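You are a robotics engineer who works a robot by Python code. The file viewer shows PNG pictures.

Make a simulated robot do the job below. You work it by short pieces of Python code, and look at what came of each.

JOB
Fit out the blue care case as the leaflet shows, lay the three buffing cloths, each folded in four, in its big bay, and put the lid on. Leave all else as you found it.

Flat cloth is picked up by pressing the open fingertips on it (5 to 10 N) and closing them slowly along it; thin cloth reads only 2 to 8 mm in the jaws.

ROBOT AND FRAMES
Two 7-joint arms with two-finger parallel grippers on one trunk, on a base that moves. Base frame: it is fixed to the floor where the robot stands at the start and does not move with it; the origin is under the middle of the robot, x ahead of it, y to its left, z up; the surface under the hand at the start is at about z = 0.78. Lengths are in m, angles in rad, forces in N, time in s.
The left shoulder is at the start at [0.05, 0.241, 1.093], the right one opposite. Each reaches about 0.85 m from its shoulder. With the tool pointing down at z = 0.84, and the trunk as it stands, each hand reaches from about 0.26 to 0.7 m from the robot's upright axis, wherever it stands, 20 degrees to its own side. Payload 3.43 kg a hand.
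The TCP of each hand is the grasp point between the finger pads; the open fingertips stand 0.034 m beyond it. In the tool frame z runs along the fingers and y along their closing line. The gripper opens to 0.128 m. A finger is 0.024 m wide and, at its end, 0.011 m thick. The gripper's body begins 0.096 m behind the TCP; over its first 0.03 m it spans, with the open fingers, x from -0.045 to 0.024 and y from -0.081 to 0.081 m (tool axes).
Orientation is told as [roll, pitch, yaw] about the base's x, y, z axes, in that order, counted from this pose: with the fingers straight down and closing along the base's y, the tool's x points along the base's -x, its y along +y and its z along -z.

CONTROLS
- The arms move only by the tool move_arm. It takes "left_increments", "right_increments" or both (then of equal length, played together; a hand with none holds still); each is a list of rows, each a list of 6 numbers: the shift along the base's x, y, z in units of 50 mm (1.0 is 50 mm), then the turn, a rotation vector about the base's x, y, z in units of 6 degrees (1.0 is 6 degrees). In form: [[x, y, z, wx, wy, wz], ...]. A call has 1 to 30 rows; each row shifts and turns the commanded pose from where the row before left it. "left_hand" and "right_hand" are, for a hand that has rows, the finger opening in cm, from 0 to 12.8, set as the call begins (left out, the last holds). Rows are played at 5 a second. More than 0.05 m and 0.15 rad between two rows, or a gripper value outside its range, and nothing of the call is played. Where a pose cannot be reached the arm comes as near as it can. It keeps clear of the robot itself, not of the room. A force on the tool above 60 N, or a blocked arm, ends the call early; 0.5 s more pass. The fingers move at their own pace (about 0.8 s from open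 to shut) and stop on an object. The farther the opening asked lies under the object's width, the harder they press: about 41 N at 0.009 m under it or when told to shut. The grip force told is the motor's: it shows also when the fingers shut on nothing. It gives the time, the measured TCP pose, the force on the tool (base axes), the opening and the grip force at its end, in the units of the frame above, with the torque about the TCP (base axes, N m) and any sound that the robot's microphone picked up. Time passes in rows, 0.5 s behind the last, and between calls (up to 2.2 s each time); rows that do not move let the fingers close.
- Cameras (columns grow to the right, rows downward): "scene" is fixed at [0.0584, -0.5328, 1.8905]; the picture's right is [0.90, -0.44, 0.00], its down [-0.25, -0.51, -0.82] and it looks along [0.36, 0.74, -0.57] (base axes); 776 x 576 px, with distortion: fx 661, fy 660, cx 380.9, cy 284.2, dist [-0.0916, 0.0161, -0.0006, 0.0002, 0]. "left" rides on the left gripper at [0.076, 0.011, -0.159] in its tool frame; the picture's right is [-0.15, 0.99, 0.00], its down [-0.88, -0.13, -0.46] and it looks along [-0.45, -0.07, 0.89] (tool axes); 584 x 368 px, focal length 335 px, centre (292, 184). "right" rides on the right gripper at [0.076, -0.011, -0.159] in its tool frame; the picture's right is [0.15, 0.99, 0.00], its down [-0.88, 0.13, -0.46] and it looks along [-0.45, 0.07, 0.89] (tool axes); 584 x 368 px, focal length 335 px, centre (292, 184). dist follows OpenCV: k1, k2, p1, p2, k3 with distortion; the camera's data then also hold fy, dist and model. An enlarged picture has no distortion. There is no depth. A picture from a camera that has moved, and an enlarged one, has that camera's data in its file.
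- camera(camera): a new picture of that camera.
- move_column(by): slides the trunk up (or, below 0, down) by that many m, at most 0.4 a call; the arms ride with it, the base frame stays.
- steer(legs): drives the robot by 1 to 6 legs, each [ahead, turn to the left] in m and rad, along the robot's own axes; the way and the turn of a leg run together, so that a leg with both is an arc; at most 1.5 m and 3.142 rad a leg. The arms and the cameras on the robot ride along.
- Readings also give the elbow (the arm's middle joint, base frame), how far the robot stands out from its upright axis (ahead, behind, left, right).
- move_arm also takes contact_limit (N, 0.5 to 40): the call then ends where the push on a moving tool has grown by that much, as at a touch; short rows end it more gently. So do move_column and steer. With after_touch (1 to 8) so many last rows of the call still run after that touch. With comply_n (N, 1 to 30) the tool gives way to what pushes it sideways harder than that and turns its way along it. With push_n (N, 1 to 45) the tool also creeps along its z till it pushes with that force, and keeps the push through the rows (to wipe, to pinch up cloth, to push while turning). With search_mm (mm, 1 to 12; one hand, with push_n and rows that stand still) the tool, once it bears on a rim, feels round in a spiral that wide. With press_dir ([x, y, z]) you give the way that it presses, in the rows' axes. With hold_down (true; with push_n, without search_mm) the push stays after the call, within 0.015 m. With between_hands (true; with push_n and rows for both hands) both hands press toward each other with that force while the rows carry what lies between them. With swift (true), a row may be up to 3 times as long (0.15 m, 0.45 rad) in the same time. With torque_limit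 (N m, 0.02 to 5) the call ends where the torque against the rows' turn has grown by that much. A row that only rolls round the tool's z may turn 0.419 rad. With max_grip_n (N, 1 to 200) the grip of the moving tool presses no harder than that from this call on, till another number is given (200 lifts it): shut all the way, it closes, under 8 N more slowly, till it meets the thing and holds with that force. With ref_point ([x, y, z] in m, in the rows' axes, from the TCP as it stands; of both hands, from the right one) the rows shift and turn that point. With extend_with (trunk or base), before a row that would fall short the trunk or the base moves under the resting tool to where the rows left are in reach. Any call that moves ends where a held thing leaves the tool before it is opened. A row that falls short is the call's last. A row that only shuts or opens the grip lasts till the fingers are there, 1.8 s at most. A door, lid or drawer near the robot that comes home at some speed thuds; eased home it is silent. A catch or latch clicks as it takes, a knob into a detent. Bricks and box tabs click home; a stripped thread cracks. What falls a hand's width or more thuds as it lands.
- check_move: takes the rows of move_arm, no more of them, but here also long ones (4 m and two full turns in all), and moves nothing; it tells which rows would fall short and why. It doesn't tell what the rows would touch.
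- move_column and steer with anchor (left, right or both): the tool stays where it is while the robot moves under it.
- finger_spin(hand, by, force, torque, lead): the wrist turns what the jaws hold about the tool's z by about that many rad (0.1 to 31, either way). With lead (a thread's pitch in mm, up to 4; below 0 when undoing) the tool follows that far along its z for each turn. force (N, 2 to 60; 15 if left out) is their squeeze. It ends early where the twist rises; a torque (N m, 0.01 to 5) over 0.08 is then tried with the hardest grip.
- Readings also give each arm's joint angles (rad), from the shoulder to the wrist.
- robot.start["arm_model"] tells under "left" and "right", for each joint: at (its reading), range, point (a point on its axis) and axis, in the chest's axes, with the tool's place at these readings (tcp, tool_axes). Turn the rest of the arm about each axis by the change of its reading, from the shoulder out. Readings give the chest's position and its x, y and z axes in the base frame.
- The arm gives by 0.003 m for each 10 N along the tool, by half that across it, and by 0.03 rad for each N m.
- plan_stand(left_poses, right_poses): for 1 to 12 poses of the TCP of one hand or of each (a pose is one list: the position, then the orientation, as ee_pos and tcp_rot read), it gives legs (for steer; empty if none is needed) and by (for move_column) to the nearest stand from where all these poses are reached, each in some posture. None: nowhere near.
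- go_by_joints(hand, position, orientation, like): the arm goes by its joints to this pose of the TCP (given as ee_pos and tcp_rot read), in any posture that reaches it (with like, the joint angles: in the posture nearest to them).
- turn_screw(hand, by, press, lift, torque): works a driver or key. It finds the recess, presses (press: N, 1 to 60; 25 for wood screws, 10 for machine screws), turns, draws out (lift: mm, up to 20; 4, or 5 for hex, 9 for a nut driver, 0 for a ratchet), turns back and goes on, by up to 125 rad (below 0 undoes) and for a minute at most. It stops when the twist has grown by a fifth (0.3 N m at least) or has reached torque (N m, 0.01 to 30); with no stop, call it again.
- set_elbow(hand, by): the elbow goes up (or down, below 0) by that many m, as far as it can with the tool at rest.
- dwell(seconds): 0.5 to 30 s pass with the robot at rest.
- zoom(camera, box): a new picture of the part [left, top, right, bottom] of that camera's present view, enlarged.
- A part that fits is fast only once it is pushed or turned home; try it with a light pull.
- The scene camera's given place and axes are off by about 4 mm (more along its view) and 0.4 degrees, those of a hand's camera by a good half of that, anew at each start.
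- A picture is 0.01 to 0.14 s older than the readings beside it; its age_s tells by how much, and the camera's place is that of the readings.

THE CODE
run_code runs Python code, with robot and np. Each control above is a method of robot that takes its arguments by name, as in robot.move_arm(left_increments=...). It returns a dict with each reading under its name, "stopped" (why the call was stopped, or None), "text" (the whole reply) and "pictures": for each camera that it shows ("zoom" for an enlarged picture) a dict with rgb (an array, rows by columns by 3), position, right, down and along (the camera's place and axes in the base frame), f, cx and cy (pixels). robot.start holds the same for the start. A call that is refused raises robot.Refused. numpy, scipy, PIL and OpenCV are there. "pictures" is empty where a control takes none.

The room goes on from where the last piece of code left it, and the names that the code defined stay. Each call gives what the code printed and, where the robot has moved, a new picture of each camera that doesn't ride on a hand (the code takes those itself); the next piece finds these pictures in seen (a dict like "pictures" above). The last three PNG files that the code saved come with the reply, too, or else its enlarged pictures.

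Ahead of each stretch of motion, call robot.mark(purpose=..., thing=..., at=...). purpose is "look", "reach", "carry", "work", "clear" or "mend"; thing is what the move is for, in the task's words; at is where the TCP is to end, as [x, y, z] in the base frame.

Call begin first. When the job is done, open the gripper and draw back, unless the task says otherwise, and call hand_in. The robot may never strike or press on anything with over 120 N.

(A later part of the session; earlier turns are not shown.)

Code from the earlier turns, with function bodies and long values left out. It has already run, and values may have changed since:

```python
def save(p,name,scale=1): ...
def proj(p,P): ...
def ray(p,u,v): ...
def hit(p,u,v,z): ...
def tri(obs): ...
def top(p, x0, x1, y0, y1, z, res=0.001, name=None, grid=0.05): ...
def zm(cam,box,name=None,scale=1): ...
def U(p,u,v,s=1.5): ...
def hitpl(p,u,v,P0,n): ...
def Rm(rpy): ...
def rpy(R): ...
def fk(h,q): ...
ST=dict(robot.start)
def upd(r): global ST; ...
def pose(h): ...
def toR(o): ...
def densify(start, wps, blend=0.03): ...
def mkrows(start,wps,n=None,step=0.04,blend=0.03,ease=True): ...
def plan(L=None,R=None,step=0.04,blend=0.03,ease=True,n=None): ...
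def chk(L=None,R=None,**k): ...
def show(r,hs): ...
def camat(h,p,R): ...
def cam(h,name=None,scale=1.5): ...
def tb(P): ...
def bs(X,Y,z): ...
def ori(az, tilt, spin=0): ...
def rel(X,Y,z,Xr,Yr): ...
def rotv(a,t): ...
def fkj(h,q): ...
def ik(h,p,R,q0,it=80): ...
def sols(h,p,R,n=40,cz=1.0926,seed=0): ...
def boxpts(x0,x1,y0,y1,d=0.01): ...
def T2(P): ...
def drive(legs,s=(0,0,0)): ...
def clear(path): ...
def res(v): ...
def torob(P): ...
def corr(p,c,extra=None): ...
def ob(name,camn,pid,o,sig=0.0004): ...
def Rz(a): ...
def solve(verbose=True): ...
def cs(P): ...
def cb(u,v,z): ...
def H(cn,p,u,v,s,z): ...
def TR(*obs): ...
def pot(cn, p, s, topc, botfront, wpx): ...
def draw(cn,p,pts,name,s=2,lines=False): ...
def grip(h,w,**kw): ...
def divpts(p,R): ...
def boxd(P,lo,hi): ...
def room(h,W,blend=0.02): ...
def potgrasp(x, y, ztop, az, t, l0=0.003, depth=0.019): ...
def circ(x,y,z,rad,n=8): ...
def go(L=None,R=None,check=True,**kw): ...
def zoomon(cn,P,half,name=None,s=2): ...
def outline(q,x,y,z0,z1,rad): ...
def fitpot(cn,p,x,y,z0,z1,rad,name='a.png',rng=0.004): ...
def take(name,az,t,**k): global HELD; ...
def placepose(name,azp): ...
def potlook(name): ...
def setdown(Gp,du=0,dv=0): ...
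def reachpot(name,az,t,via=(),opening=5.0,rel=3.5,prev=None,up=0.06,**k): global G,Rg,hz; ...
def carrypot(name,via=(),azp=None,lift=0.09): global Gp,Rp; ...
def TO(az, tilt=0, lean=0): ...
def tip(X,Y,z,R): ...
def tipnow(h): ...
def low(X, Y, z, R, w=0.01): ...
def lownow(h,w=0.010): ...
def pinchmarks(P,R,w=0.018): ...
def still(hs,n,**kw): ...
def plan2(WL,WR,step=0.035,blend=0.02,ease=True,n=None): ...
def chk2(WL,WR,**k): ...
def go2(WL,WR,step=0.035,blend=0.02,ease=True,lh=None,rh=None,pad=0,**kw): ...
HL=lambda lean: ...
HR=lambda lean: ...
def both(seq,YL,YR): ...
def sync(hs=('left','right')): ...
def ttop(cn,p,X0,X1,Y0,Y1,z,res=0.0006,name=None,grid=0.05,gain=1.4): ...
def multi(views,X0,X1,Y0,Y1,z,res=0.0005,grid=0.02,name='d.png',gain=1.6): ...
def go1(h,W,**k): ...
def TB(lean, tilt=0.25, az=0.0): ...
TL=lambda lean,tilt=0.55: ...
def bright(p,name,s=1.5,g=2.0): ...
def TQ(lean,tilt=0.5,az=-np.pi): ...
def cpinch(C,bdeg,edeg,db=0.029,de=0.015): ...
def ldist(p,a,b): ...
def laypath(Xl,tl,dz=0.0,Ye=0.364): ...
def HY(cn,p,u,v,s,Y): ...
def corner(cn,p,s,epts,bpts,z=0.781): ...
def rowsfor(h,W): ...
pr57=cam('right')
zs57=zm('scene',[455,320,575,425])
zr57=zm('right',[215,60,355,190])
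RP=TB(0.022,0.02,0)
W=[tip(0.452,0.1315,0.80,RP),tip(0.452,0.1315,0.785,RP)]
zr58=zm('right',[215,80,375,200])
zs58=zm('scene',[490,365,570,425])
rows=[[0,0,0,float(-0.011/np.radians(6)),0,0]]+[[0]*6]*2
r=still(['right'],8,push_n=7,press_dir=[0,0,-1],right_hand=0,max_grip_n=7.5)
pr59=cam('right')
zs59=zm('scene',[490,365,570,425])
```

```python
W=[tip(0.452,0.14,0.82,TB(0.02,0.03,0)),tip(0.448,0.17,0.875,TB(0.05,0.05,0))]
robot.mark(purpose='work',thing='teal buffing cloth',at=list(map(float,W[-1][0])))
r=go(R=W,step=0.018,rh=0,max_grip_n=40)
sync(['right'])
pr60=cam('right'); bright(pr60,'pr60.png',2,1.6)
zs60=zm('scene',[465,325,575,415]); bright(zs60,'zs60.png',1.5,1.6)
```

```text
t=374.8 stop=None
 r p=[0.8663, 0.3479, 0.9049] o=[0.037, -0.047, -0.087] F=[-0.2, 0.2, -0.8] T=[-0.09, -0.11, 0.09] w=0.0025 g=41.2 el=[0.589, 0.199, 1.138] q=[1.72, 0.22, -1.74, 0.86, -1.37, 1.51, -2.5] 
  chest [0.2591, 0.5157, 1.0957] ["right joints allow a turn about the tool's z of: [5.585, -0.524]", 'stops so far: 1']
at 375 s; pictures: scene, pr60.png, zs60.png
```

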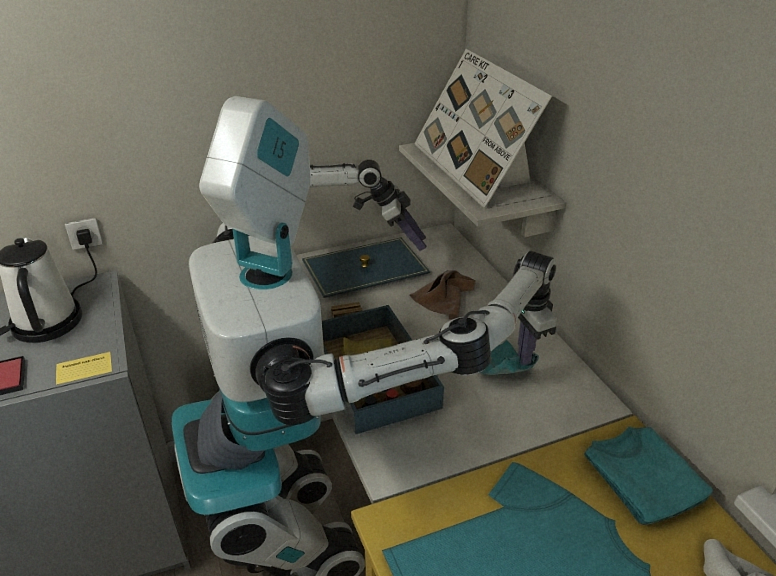

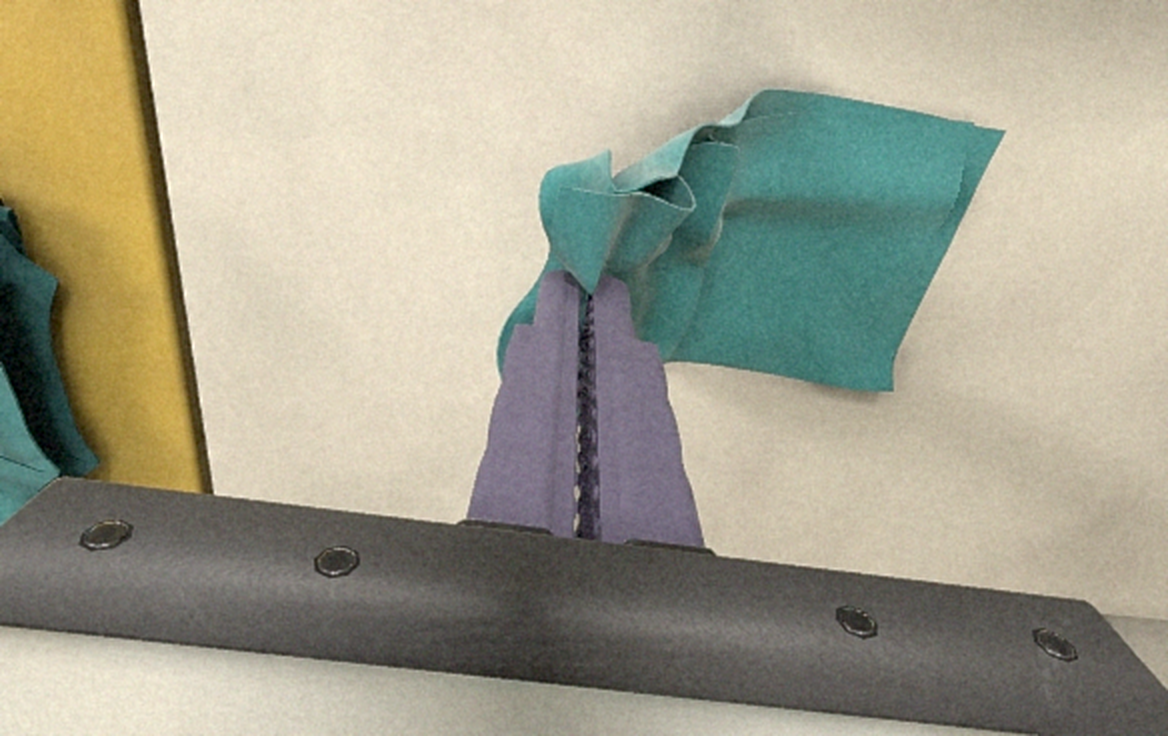

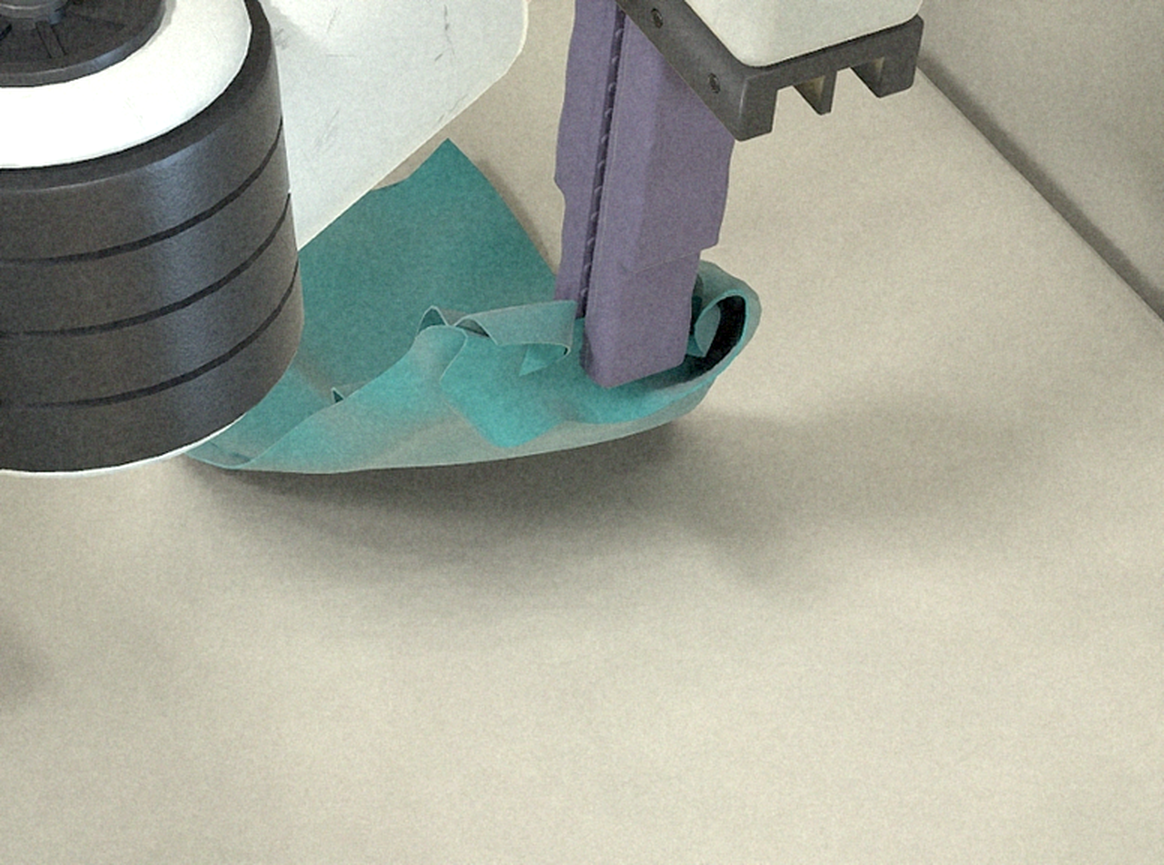

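```python
W=[tip(0.445,0.22,0.97,TB(0.08,0.1,0)),tip(0.42,0.26,1.045,TB(0.1,0.1,0)),tip(0.36,0.27,1.075,TB(0.15,0.05,0))]
robot.mark(purpose='carry',thing='teal buffing cloth',at=list(map(float,W[-1][0])))
r=go(R=W,step=0.022)
pr61=cam('right'); bright(pr61,'pr61.png',2,1.6)
zs61=zm('scene',[420,250,560,390]); bright(zs61,'zs61.png',1.5,1.6)
pl61=cam('left'); bright(pl61,'pl61.png',2,1.6)
```

```text
t=378.0 stop=None
 r p=[0.7874, 0.4511, 1.1088] o=[0.136, -0.051, -0.098] F=[1.0, 0.2, -1.3] T=[-0.02, 0.19, 0.11] w=0.0025 g=41.3 el=[0.562, 0.232, 1.239] q=[2.05, 0.12, -1.56, 0.94, -1.16, 1.76, -2.24] 
  chest [0.2589, 0.5157, 1.0957] ["right joints allow a turn about the tool's z of: [5.585, -0.698]", 'stops so far: 1']
at 379 s; pictures: scene, pr61.png, zs61.png, pl61.png
```

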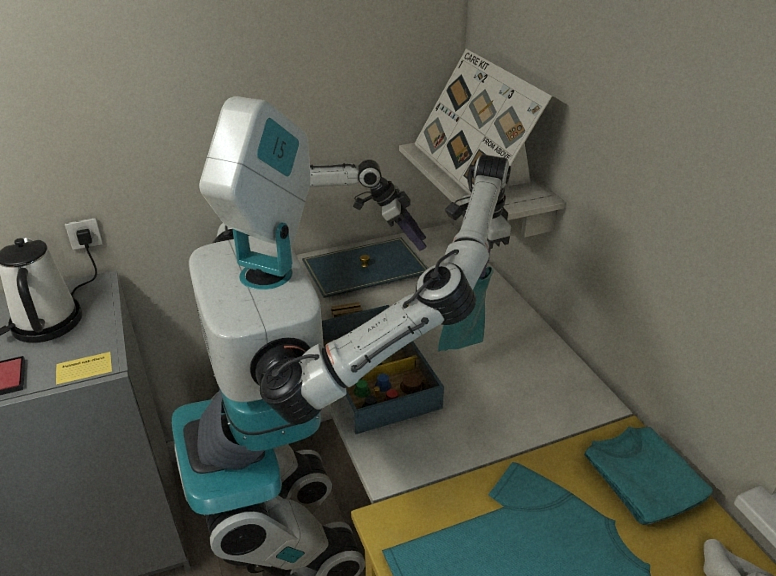

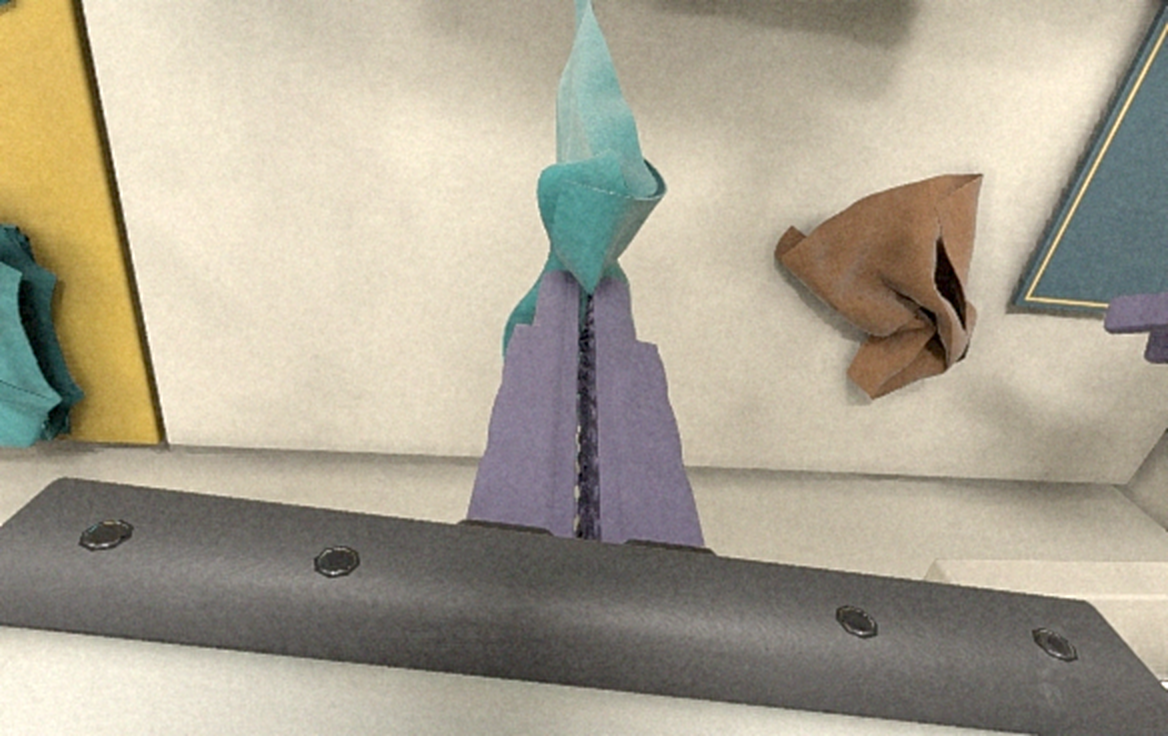

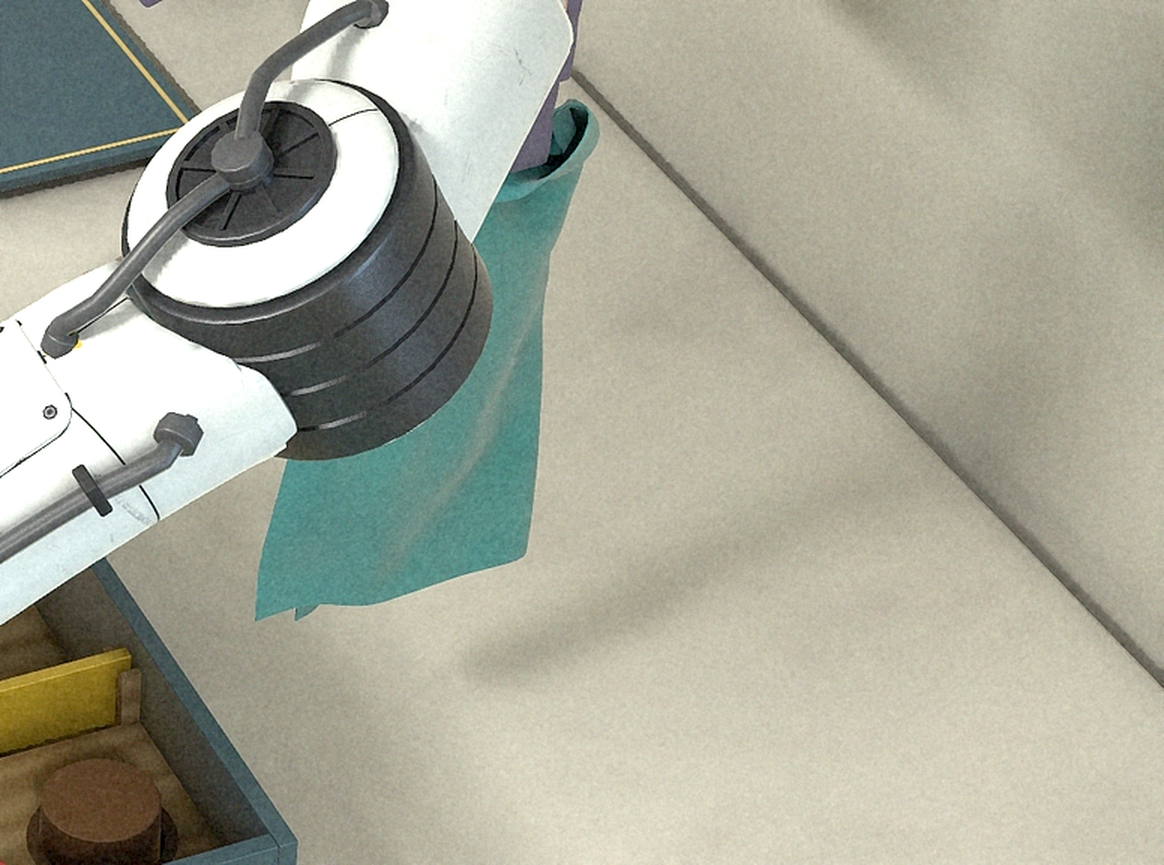

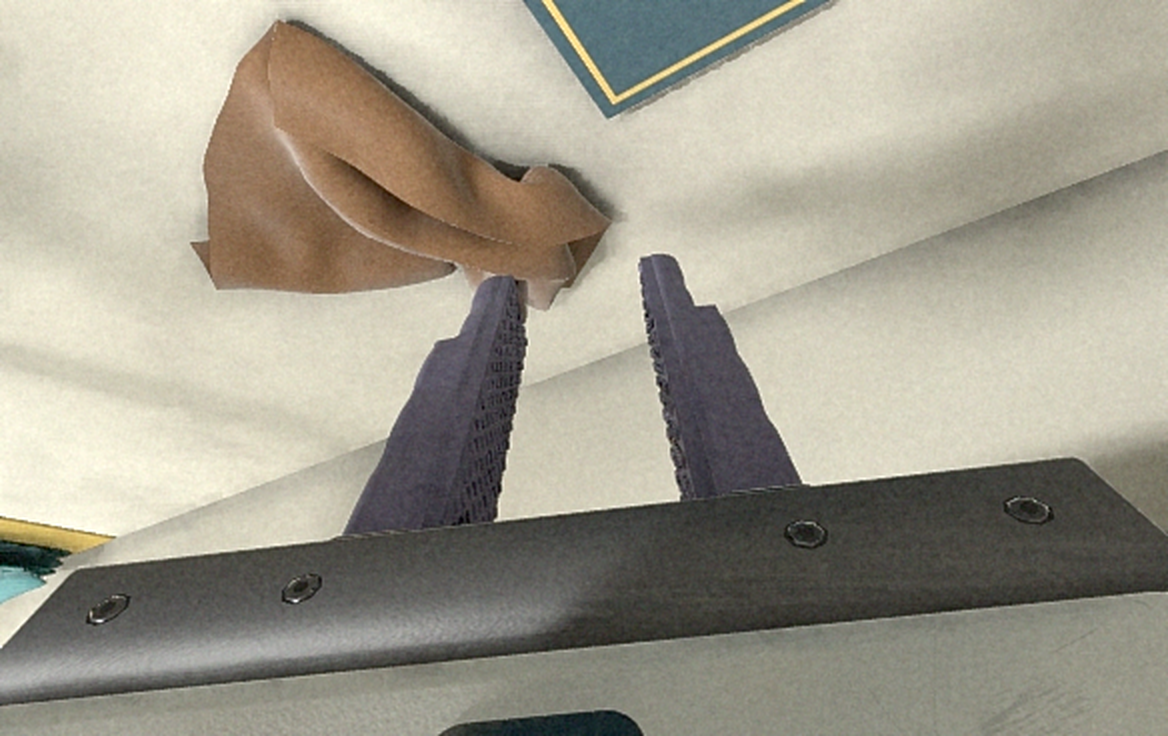

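```python
t=tipnow('right'); print(t)
for (u,v) in [(255,620),(297,619),(370,604),(525,555),(548,260),(598,130)]:
    print((u,v),[np.round(HY('scene',zs61,u,v,1.5,Y),3).tolist() for Y in (0.27,0.28)])
print(tb(TR(('scene',zs61,290,462,1.5),('right',pr61,587,3,2))[0]))
zb61=zm('right',[370,70,520,210]); bright(zb61,'zb61.png',2.2,1.8)
zr61=zm('right',[230,0,370,180]); bright(zr61,'zr61.png',2.2,1.2)
zlb61=zm('left',[85,0,325,170]); bright(zlb61,'zlb61.png',2.2,1.8)
```

```text
[0.3601 0.2688 1.0752]
(255, 620) [[0.271, 0.27, 0.878], [0.277, 0.28, 0.868]]
(297, 619) [[0.289, 0.27, 0.873], [0.295, 0.28, 0.863]]
(370, 604) [[0.321, 0.27, 0.87], [0.327, 0.28, 0.861]]
(525, 555) [[0.389, 0.27, 0.874], [0.395, 0.28, 0.864]]
(548, 260) [[0.385, 0.27, 1.017], [0.391, 0.28, 1.009]]
(598, 130) [[0.4, 0.27, 1.072], [0.406, 0.28, 1.064]]
[0.2822 0.2744 0.9488]
at 379 s; pictures: zb61.png, zr61.png, zlb61.png
```

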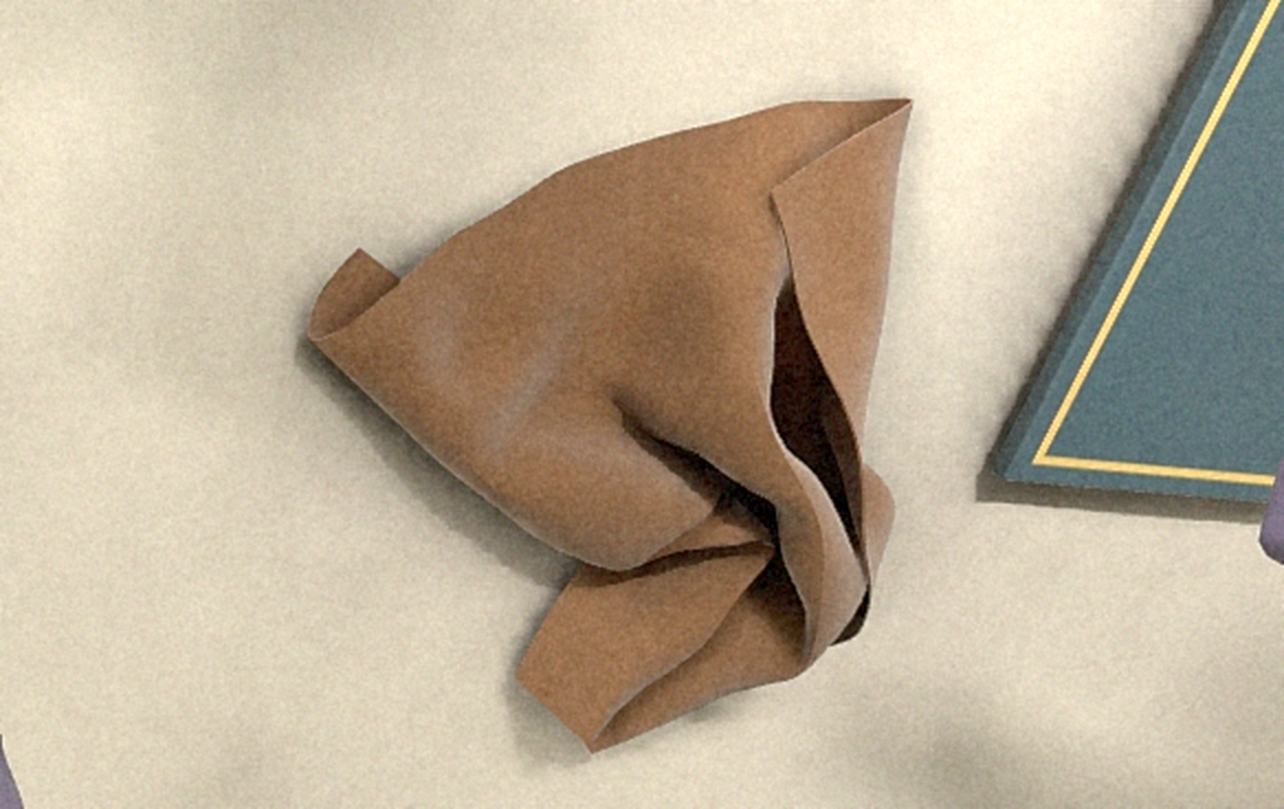

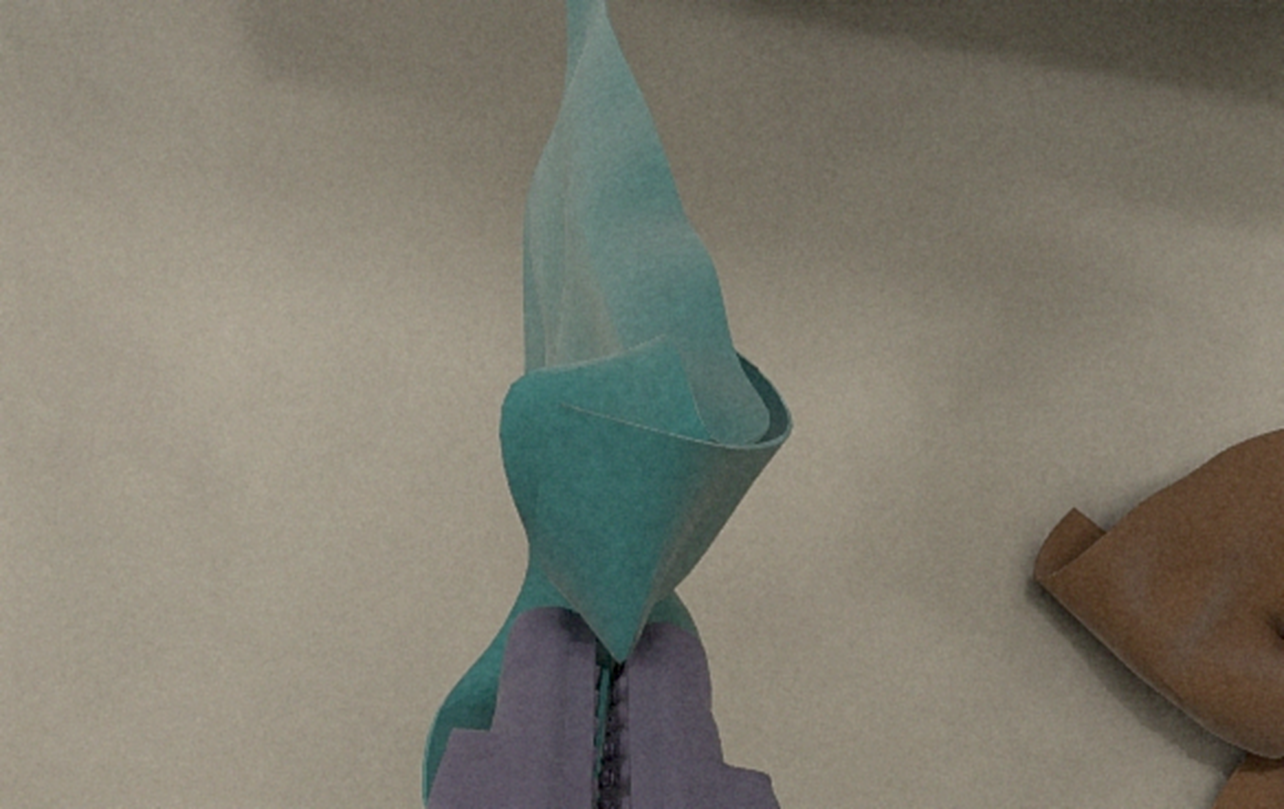

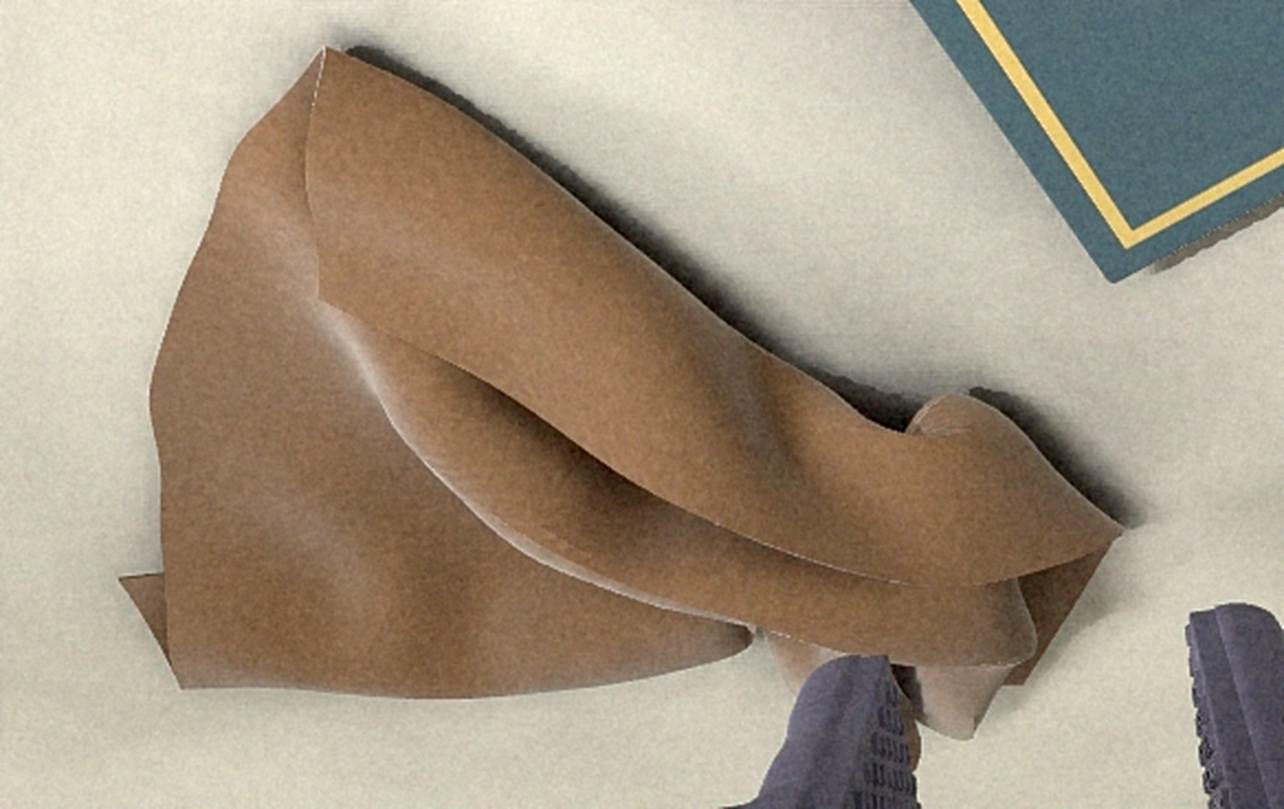

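```python
Xl=0.167
def bay(seq,X=Xl,tl=0.05): return [tip(X,Y,z,TB(le,tl,0)) for Y,z,le in seq]
W1=[tip(0.26,0.275,1.085,TB(0.2,0.05,0))]+bay([(0.30,1.075,0.27),(0.322,1.05,0.3)])
W2=bay([(0.335,1.012,0.35),(0.378,0.983,0.42),(0.438,0.94,0.5),(0.495,0.888,0.58)])
W3=bay([(0.466,0.886,0.52),(0.428,0.86,0.38),(0.40,0.83,0.24),(0.394,0.815,0.2)])
print(chk(R=W1+W2+W3))
robot.mark(purpose='carry',thing='teal buffing cloth',at=list(map(float,W1[-1][0])))
r=go(R=W1,step=0.018)
pr62=cam('right'); bright(pr62,'pr62.png',2,1.8)
zs62=zm('scene',[320,270,460,420]); bright(zs62,'zs62.png',1.5,1.9)
```

```text
every row is in reach
t=382.4 stop=None
 r p=[0.5993, 0.5151, 1.0821] o=[0.291, -0.045, -0.107] F=[1.3, 0.3, -0.2] T=[-0.14, 0.22, 0.0] w=0.0025 g=41.2 el=[0.537, 0.158, 1.246] q=[2.09, 0.37, -1.42, 1.83, -1.05, 1.45, -1.57] 
  chest [0.2591, 0.5156, 1.0955] ["right joints allow a turn about the tool's z of: [5.411, -1.571]", 'stops so far: 1']
at 383 s; pictures: scene, pr62.png, zs62.png
```

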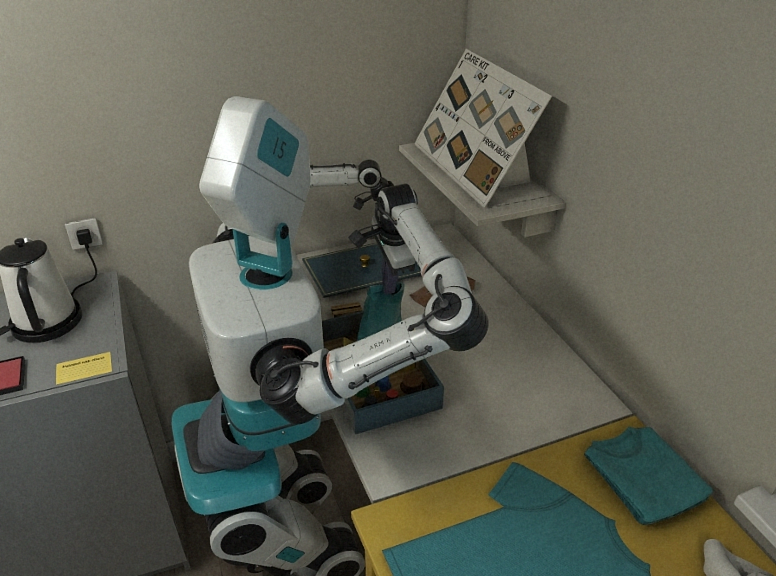

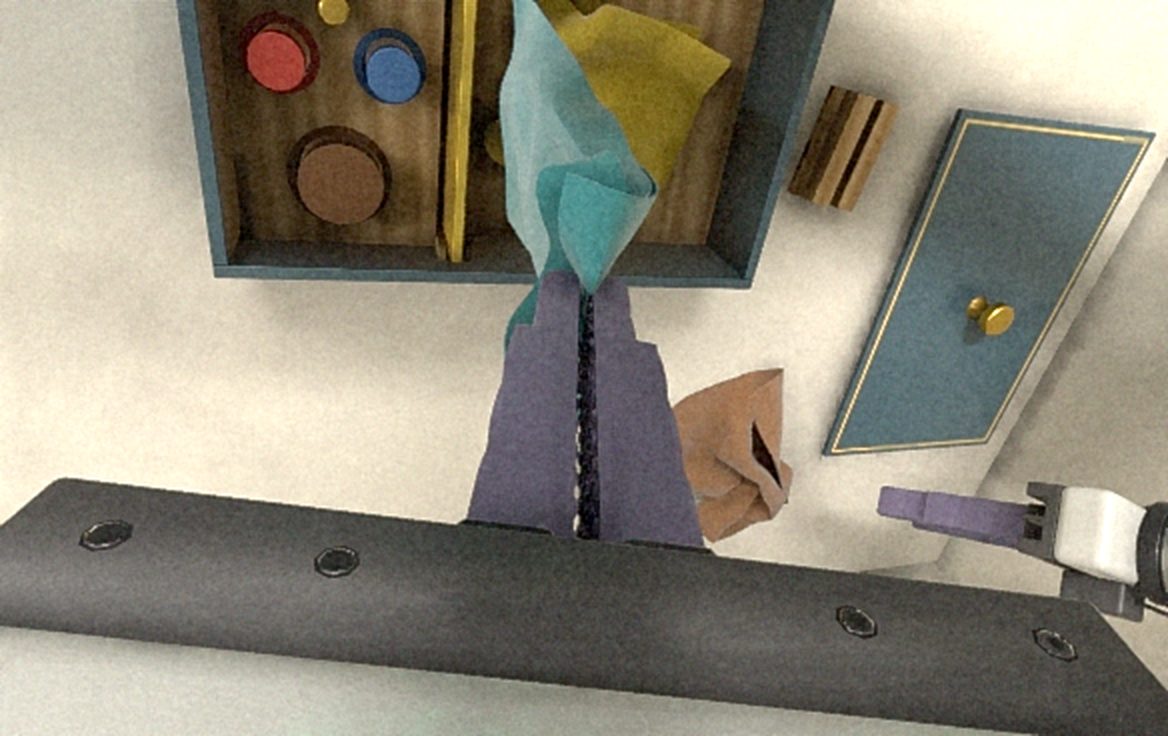

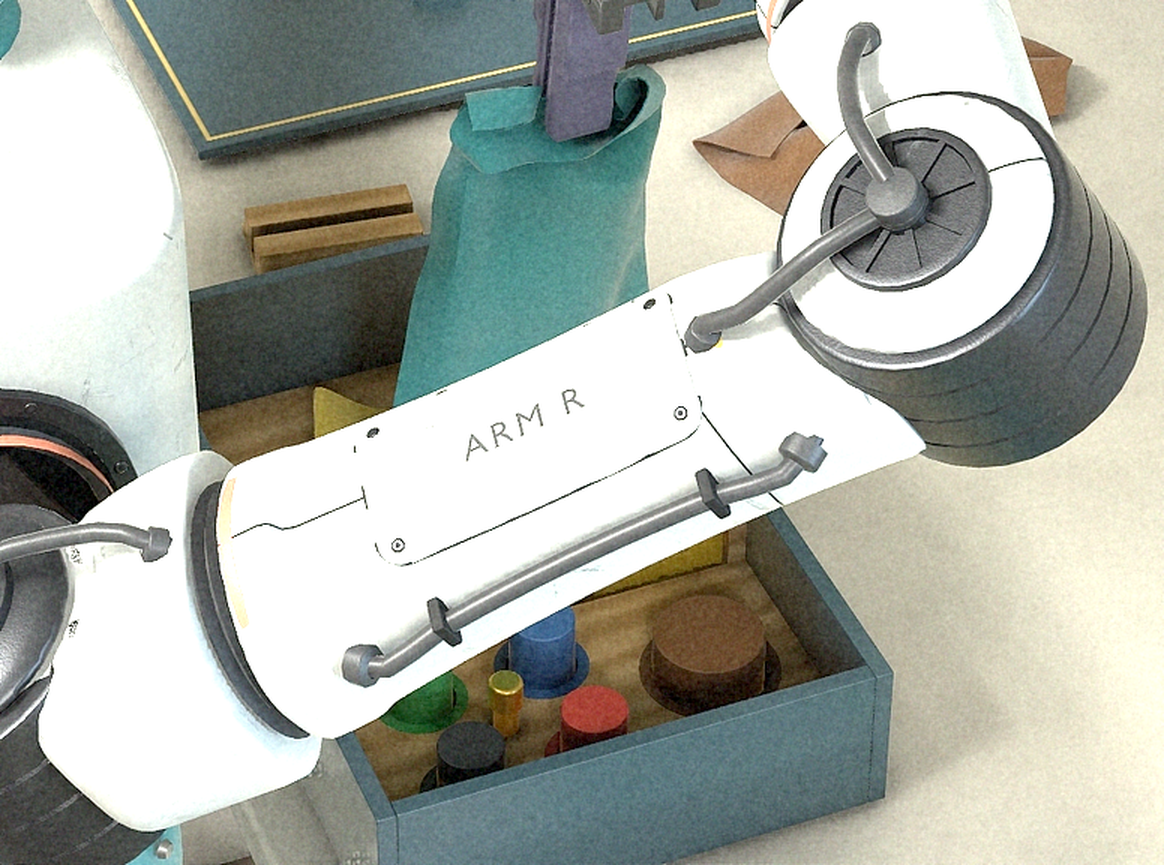

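```python
zlid62=zm('right',[400,40,584,240]); prlid62=pr62
print([np.round(tb(H('right',pr62,503,90,2,z)),3) for z in (0.845,0.86)])
robot.mark(purpose='work',thing='teal buffing cloth',at=list(map(float,W2[-1][0])))
r=go(R=W2,step=0.016)
pr63=cam('right'); bright(pr63,'pr63.png',2,2.0)
zs63=zm('scene',[320,280,460,420]); bright(zs63,'zs63.png',1.5,2.0)
```

```text
[array([0.136, 0.332, 0.845]), array([0.134, 0.329, 0.86 ])]
t=387.1 stop=None
 r p=[0.6132, 0.6784, 0.9158] o=[0.571, -0.044, -0.113] F=[0.6, 0.1, -0.4] T=[-0.22, -0.01, 0.06] w=0.0025 g=40.7 el=[0.594, 0.256, 1.159] q=[1.78, 0.04, -1.7, 1.79, -1.58, 0.86, -1.31] 
  chest [0.2591, 0.5154, 1.0965] ["right joints allow a turn about the tool's z of: [5.061, -1.571]", 'stops so far: 1']
at 387 s; pictures: scene, pr63.png, zs63.png
```

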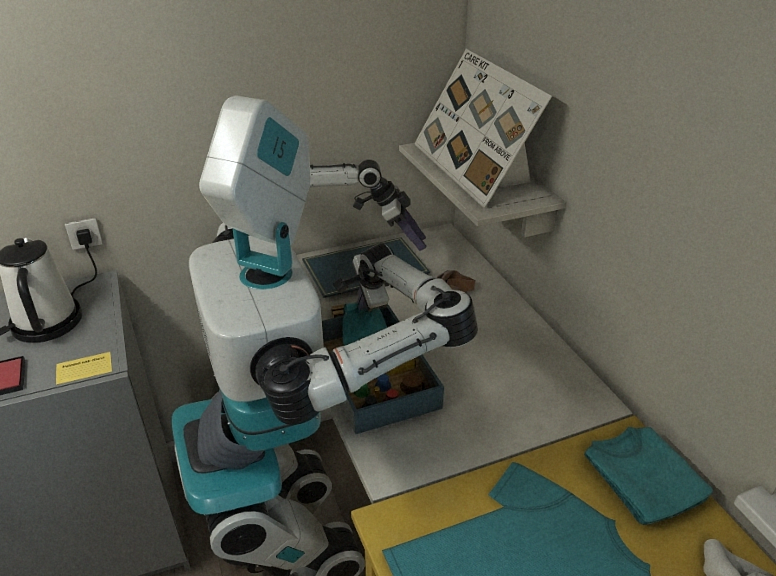

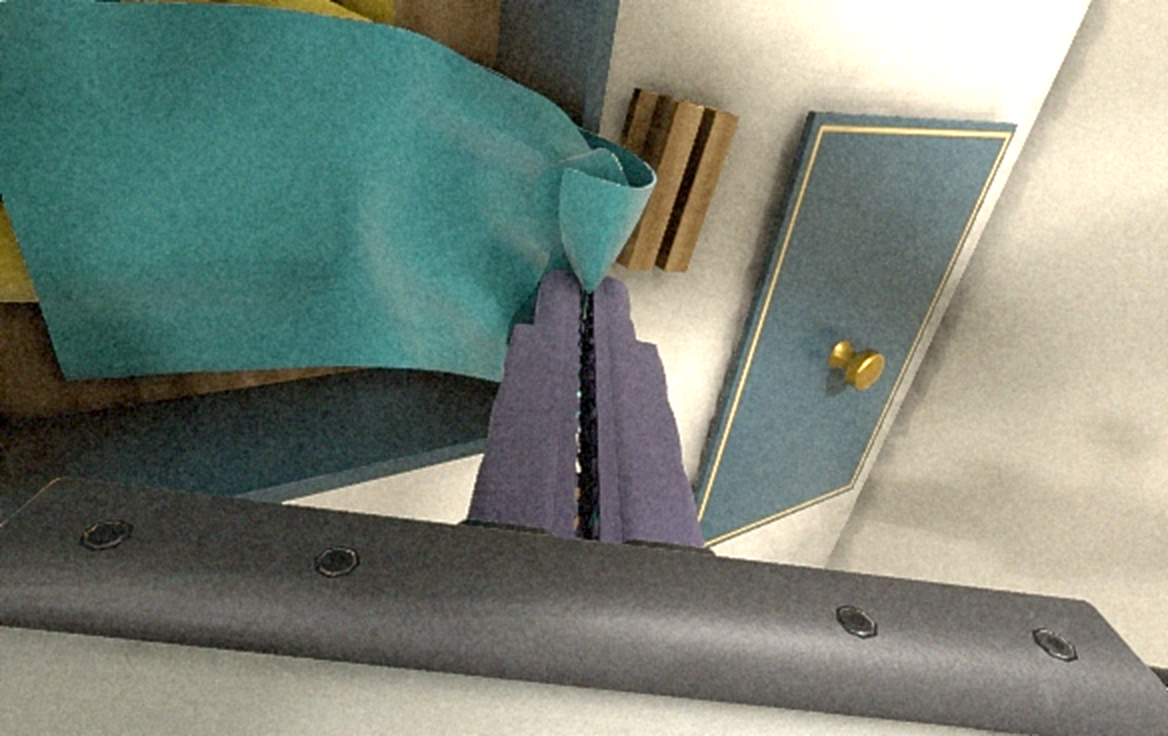

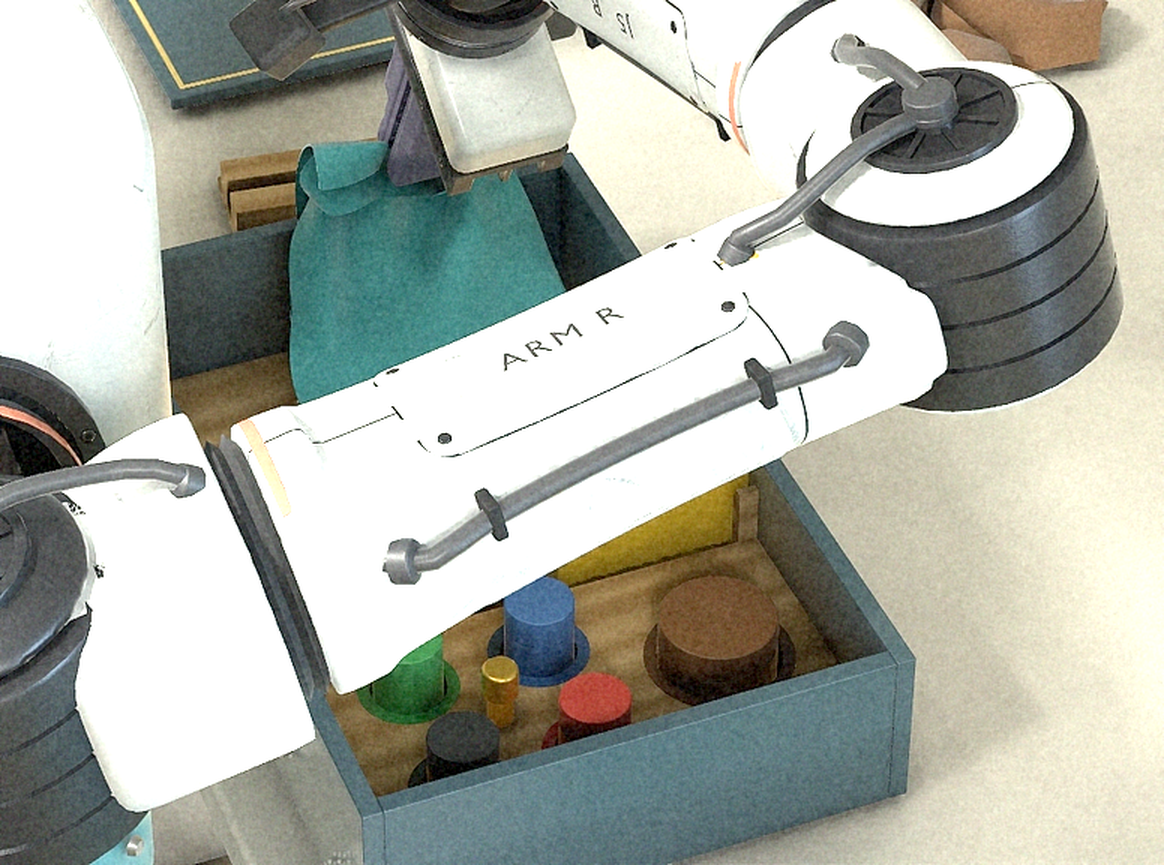

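```python
zlid63=zm('right',[340,45,520,285]); prlid63=pr63
for (u,v) in [(66,379),(35,290),(2,205),(150,3),(300,12),(250,370),(400,367)]:
    print((u,v),[np.round(tb(H('right',pr63,u,v,2,z))[:2],4).tolist() for z in (0.80,0.81)])
```

```text
(66, 379) [[0.2173, 0.3569], [0.2115, 0.358]]
(35, 290) [[0.1852, 0.3553], [0.1807, 0.3564]]
(2, 205) [[0.1587, 0.3532], [0.1554, 0.3545]]
(150, 3) [[0.103, 0.3965], [0.102, 0.396]]
(300, 12) [[0.1008, 0.4355], [0.0999, 0.4333]]
(250, 370) [[0.2238, 0.4113], [0.2178, 0.4101]]
(400, 367) [[0.2329, 0.4689], [0.2264, 0.4653]]
at 387 s; pictures: 736_zoom.png
```

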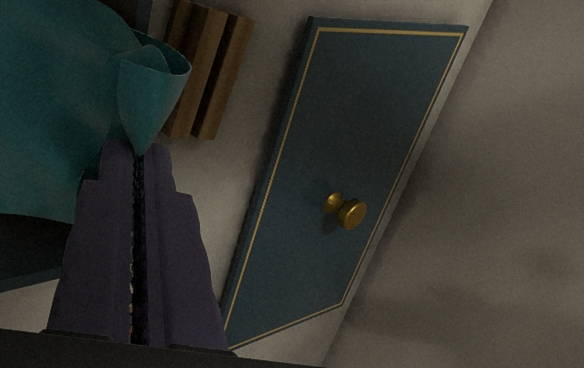

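```python
W3=bay([(0.466,0.886,0.5),(0.428,0.86,0.34),(0.402,0.832,0.15),(0.395,0.816,0.08)],X=0.165)
robot.mark(purpose='work',thing='teal buffing cloth',at=list(map(float,W3[-1][0])))
r=go(R=W3,step=0.016)
pr64=cam('right'); bright(pr64,'pr64.png',2,2.0)
zs64=zm('scene',[320,290,450,410]); bright(zs64,'zs64.png',1.5,2.0)
```

```text
t=389.9 stop=None
 r p=[0.6042, 0.595, 0.8497] o=[0.068, -0.054, -0.089] F=[0.9, 0.8, 0.4] T=[-0.04, 0.21, 0.09] w=0.0025 g=41.0 el=[0.59, 0.293, 1.173] q=[1.84, -0.09, -1.84, 1.71, -1.4, 1.2, -1.4] 
  chest [0.2591, 0.5156, 1.096] ["right joints allow a turn about the tool's z of: [4.014, -1.571]", 'stops so far: 1']
at 390 s; pictures: scene, pr64.png, zs64.png
```

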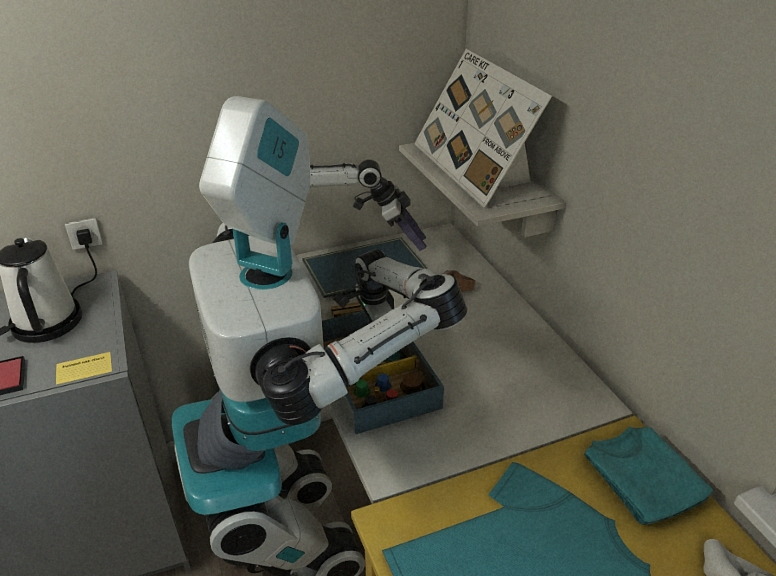

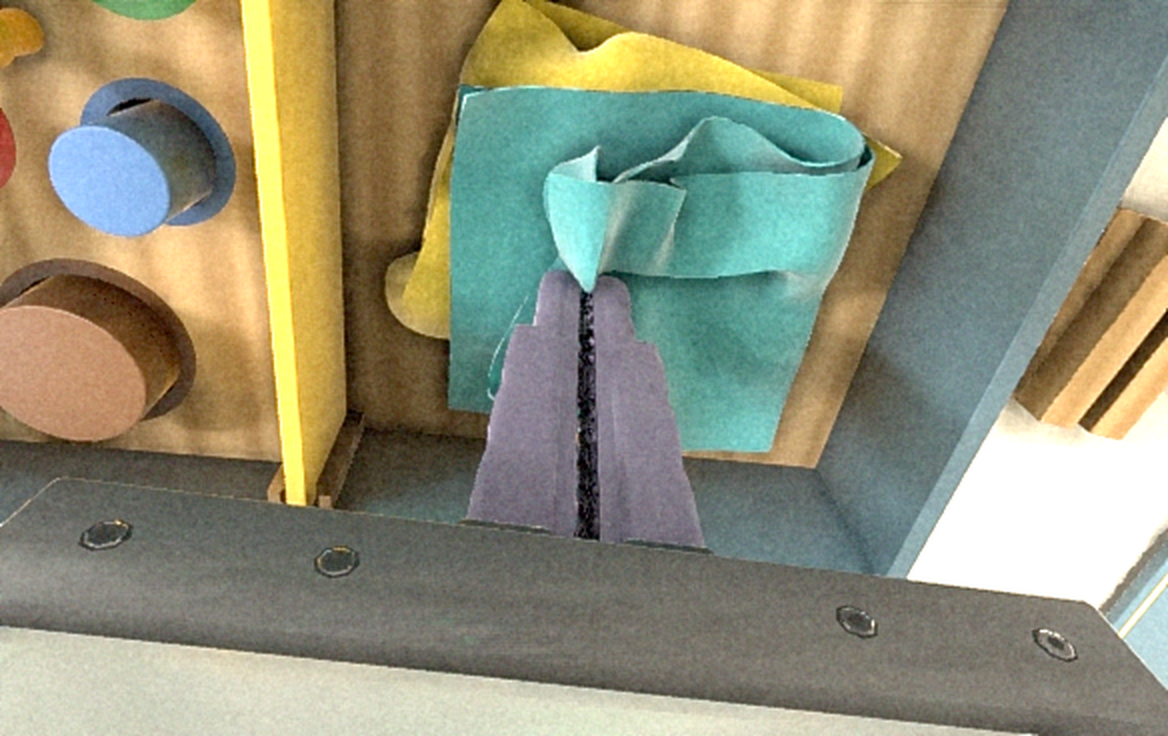

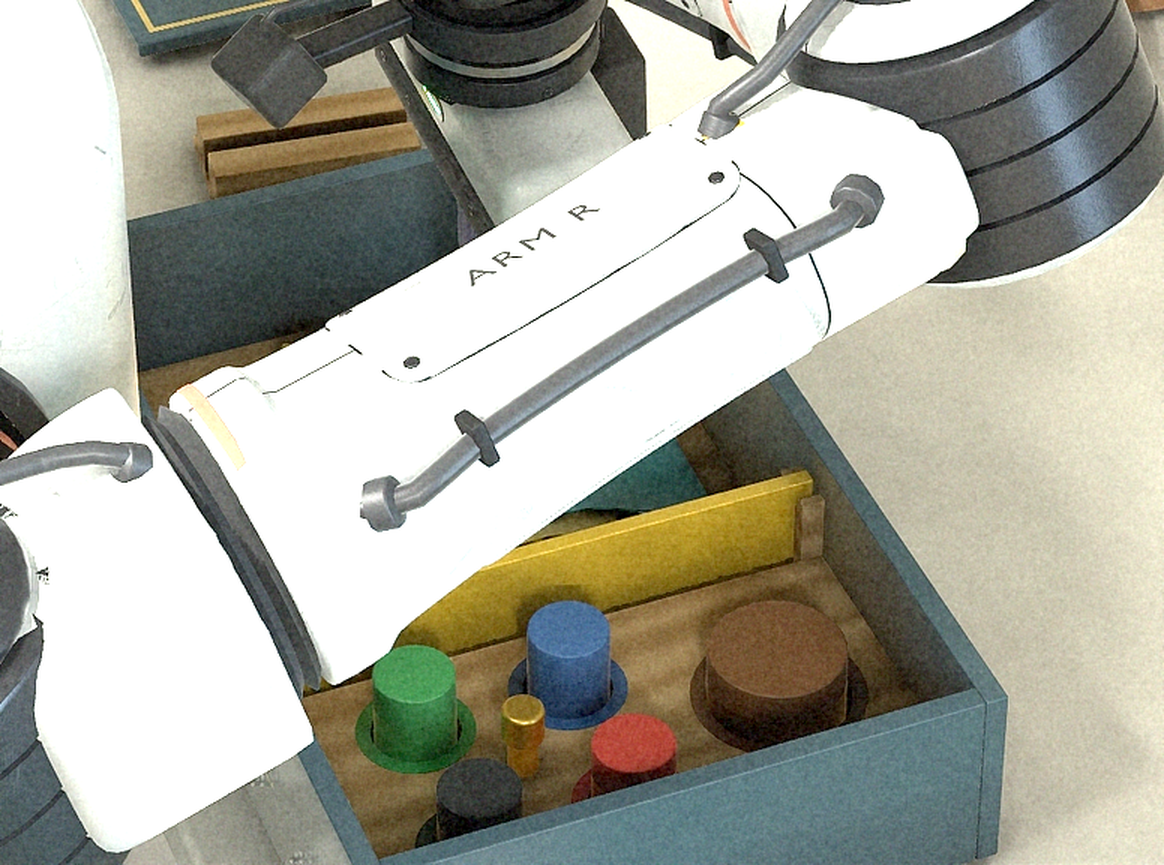

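```python
for (u,v) in [(460,87),(449,408),(872,155),(768,450),(820,300),(700,92)]:
    print((u,v),[np.round(tb(H('right',pr64,u,v,2,z))[:2],4).tolist() for z in (0.795,0.805,0.815)])
zr64=zm('right',[200,20,460,240]); bright(zr64,'zr64.png',2.2,1.7)
```

```text
(460, 87) [[0.1092, 0.3518], [0.1077, 0.3527], [0.1061, 0.3536]]
(449, 408) [[0.2204, 0.3545], [0.2135, 0.3552], [0.2065, 0.356]]
(872, 155) [[0.1105, 0.4787], [0.1089, 0.4735], [0.1072, 0.4683]]
(768, 450) [[0.2262, 0.4801], [0.219, 0.4748], [0.2118, 0.4695]]
(820, 300) [[0.1604, 0.479], [0.1563, 0.4738], [0.1523, 0.4685]]
(700, 92) [[0.1005, 0.4208], [0.0993, 0.4183], [0.0982, 0.4159]]
at 390 s; pictures: zr64.png
```

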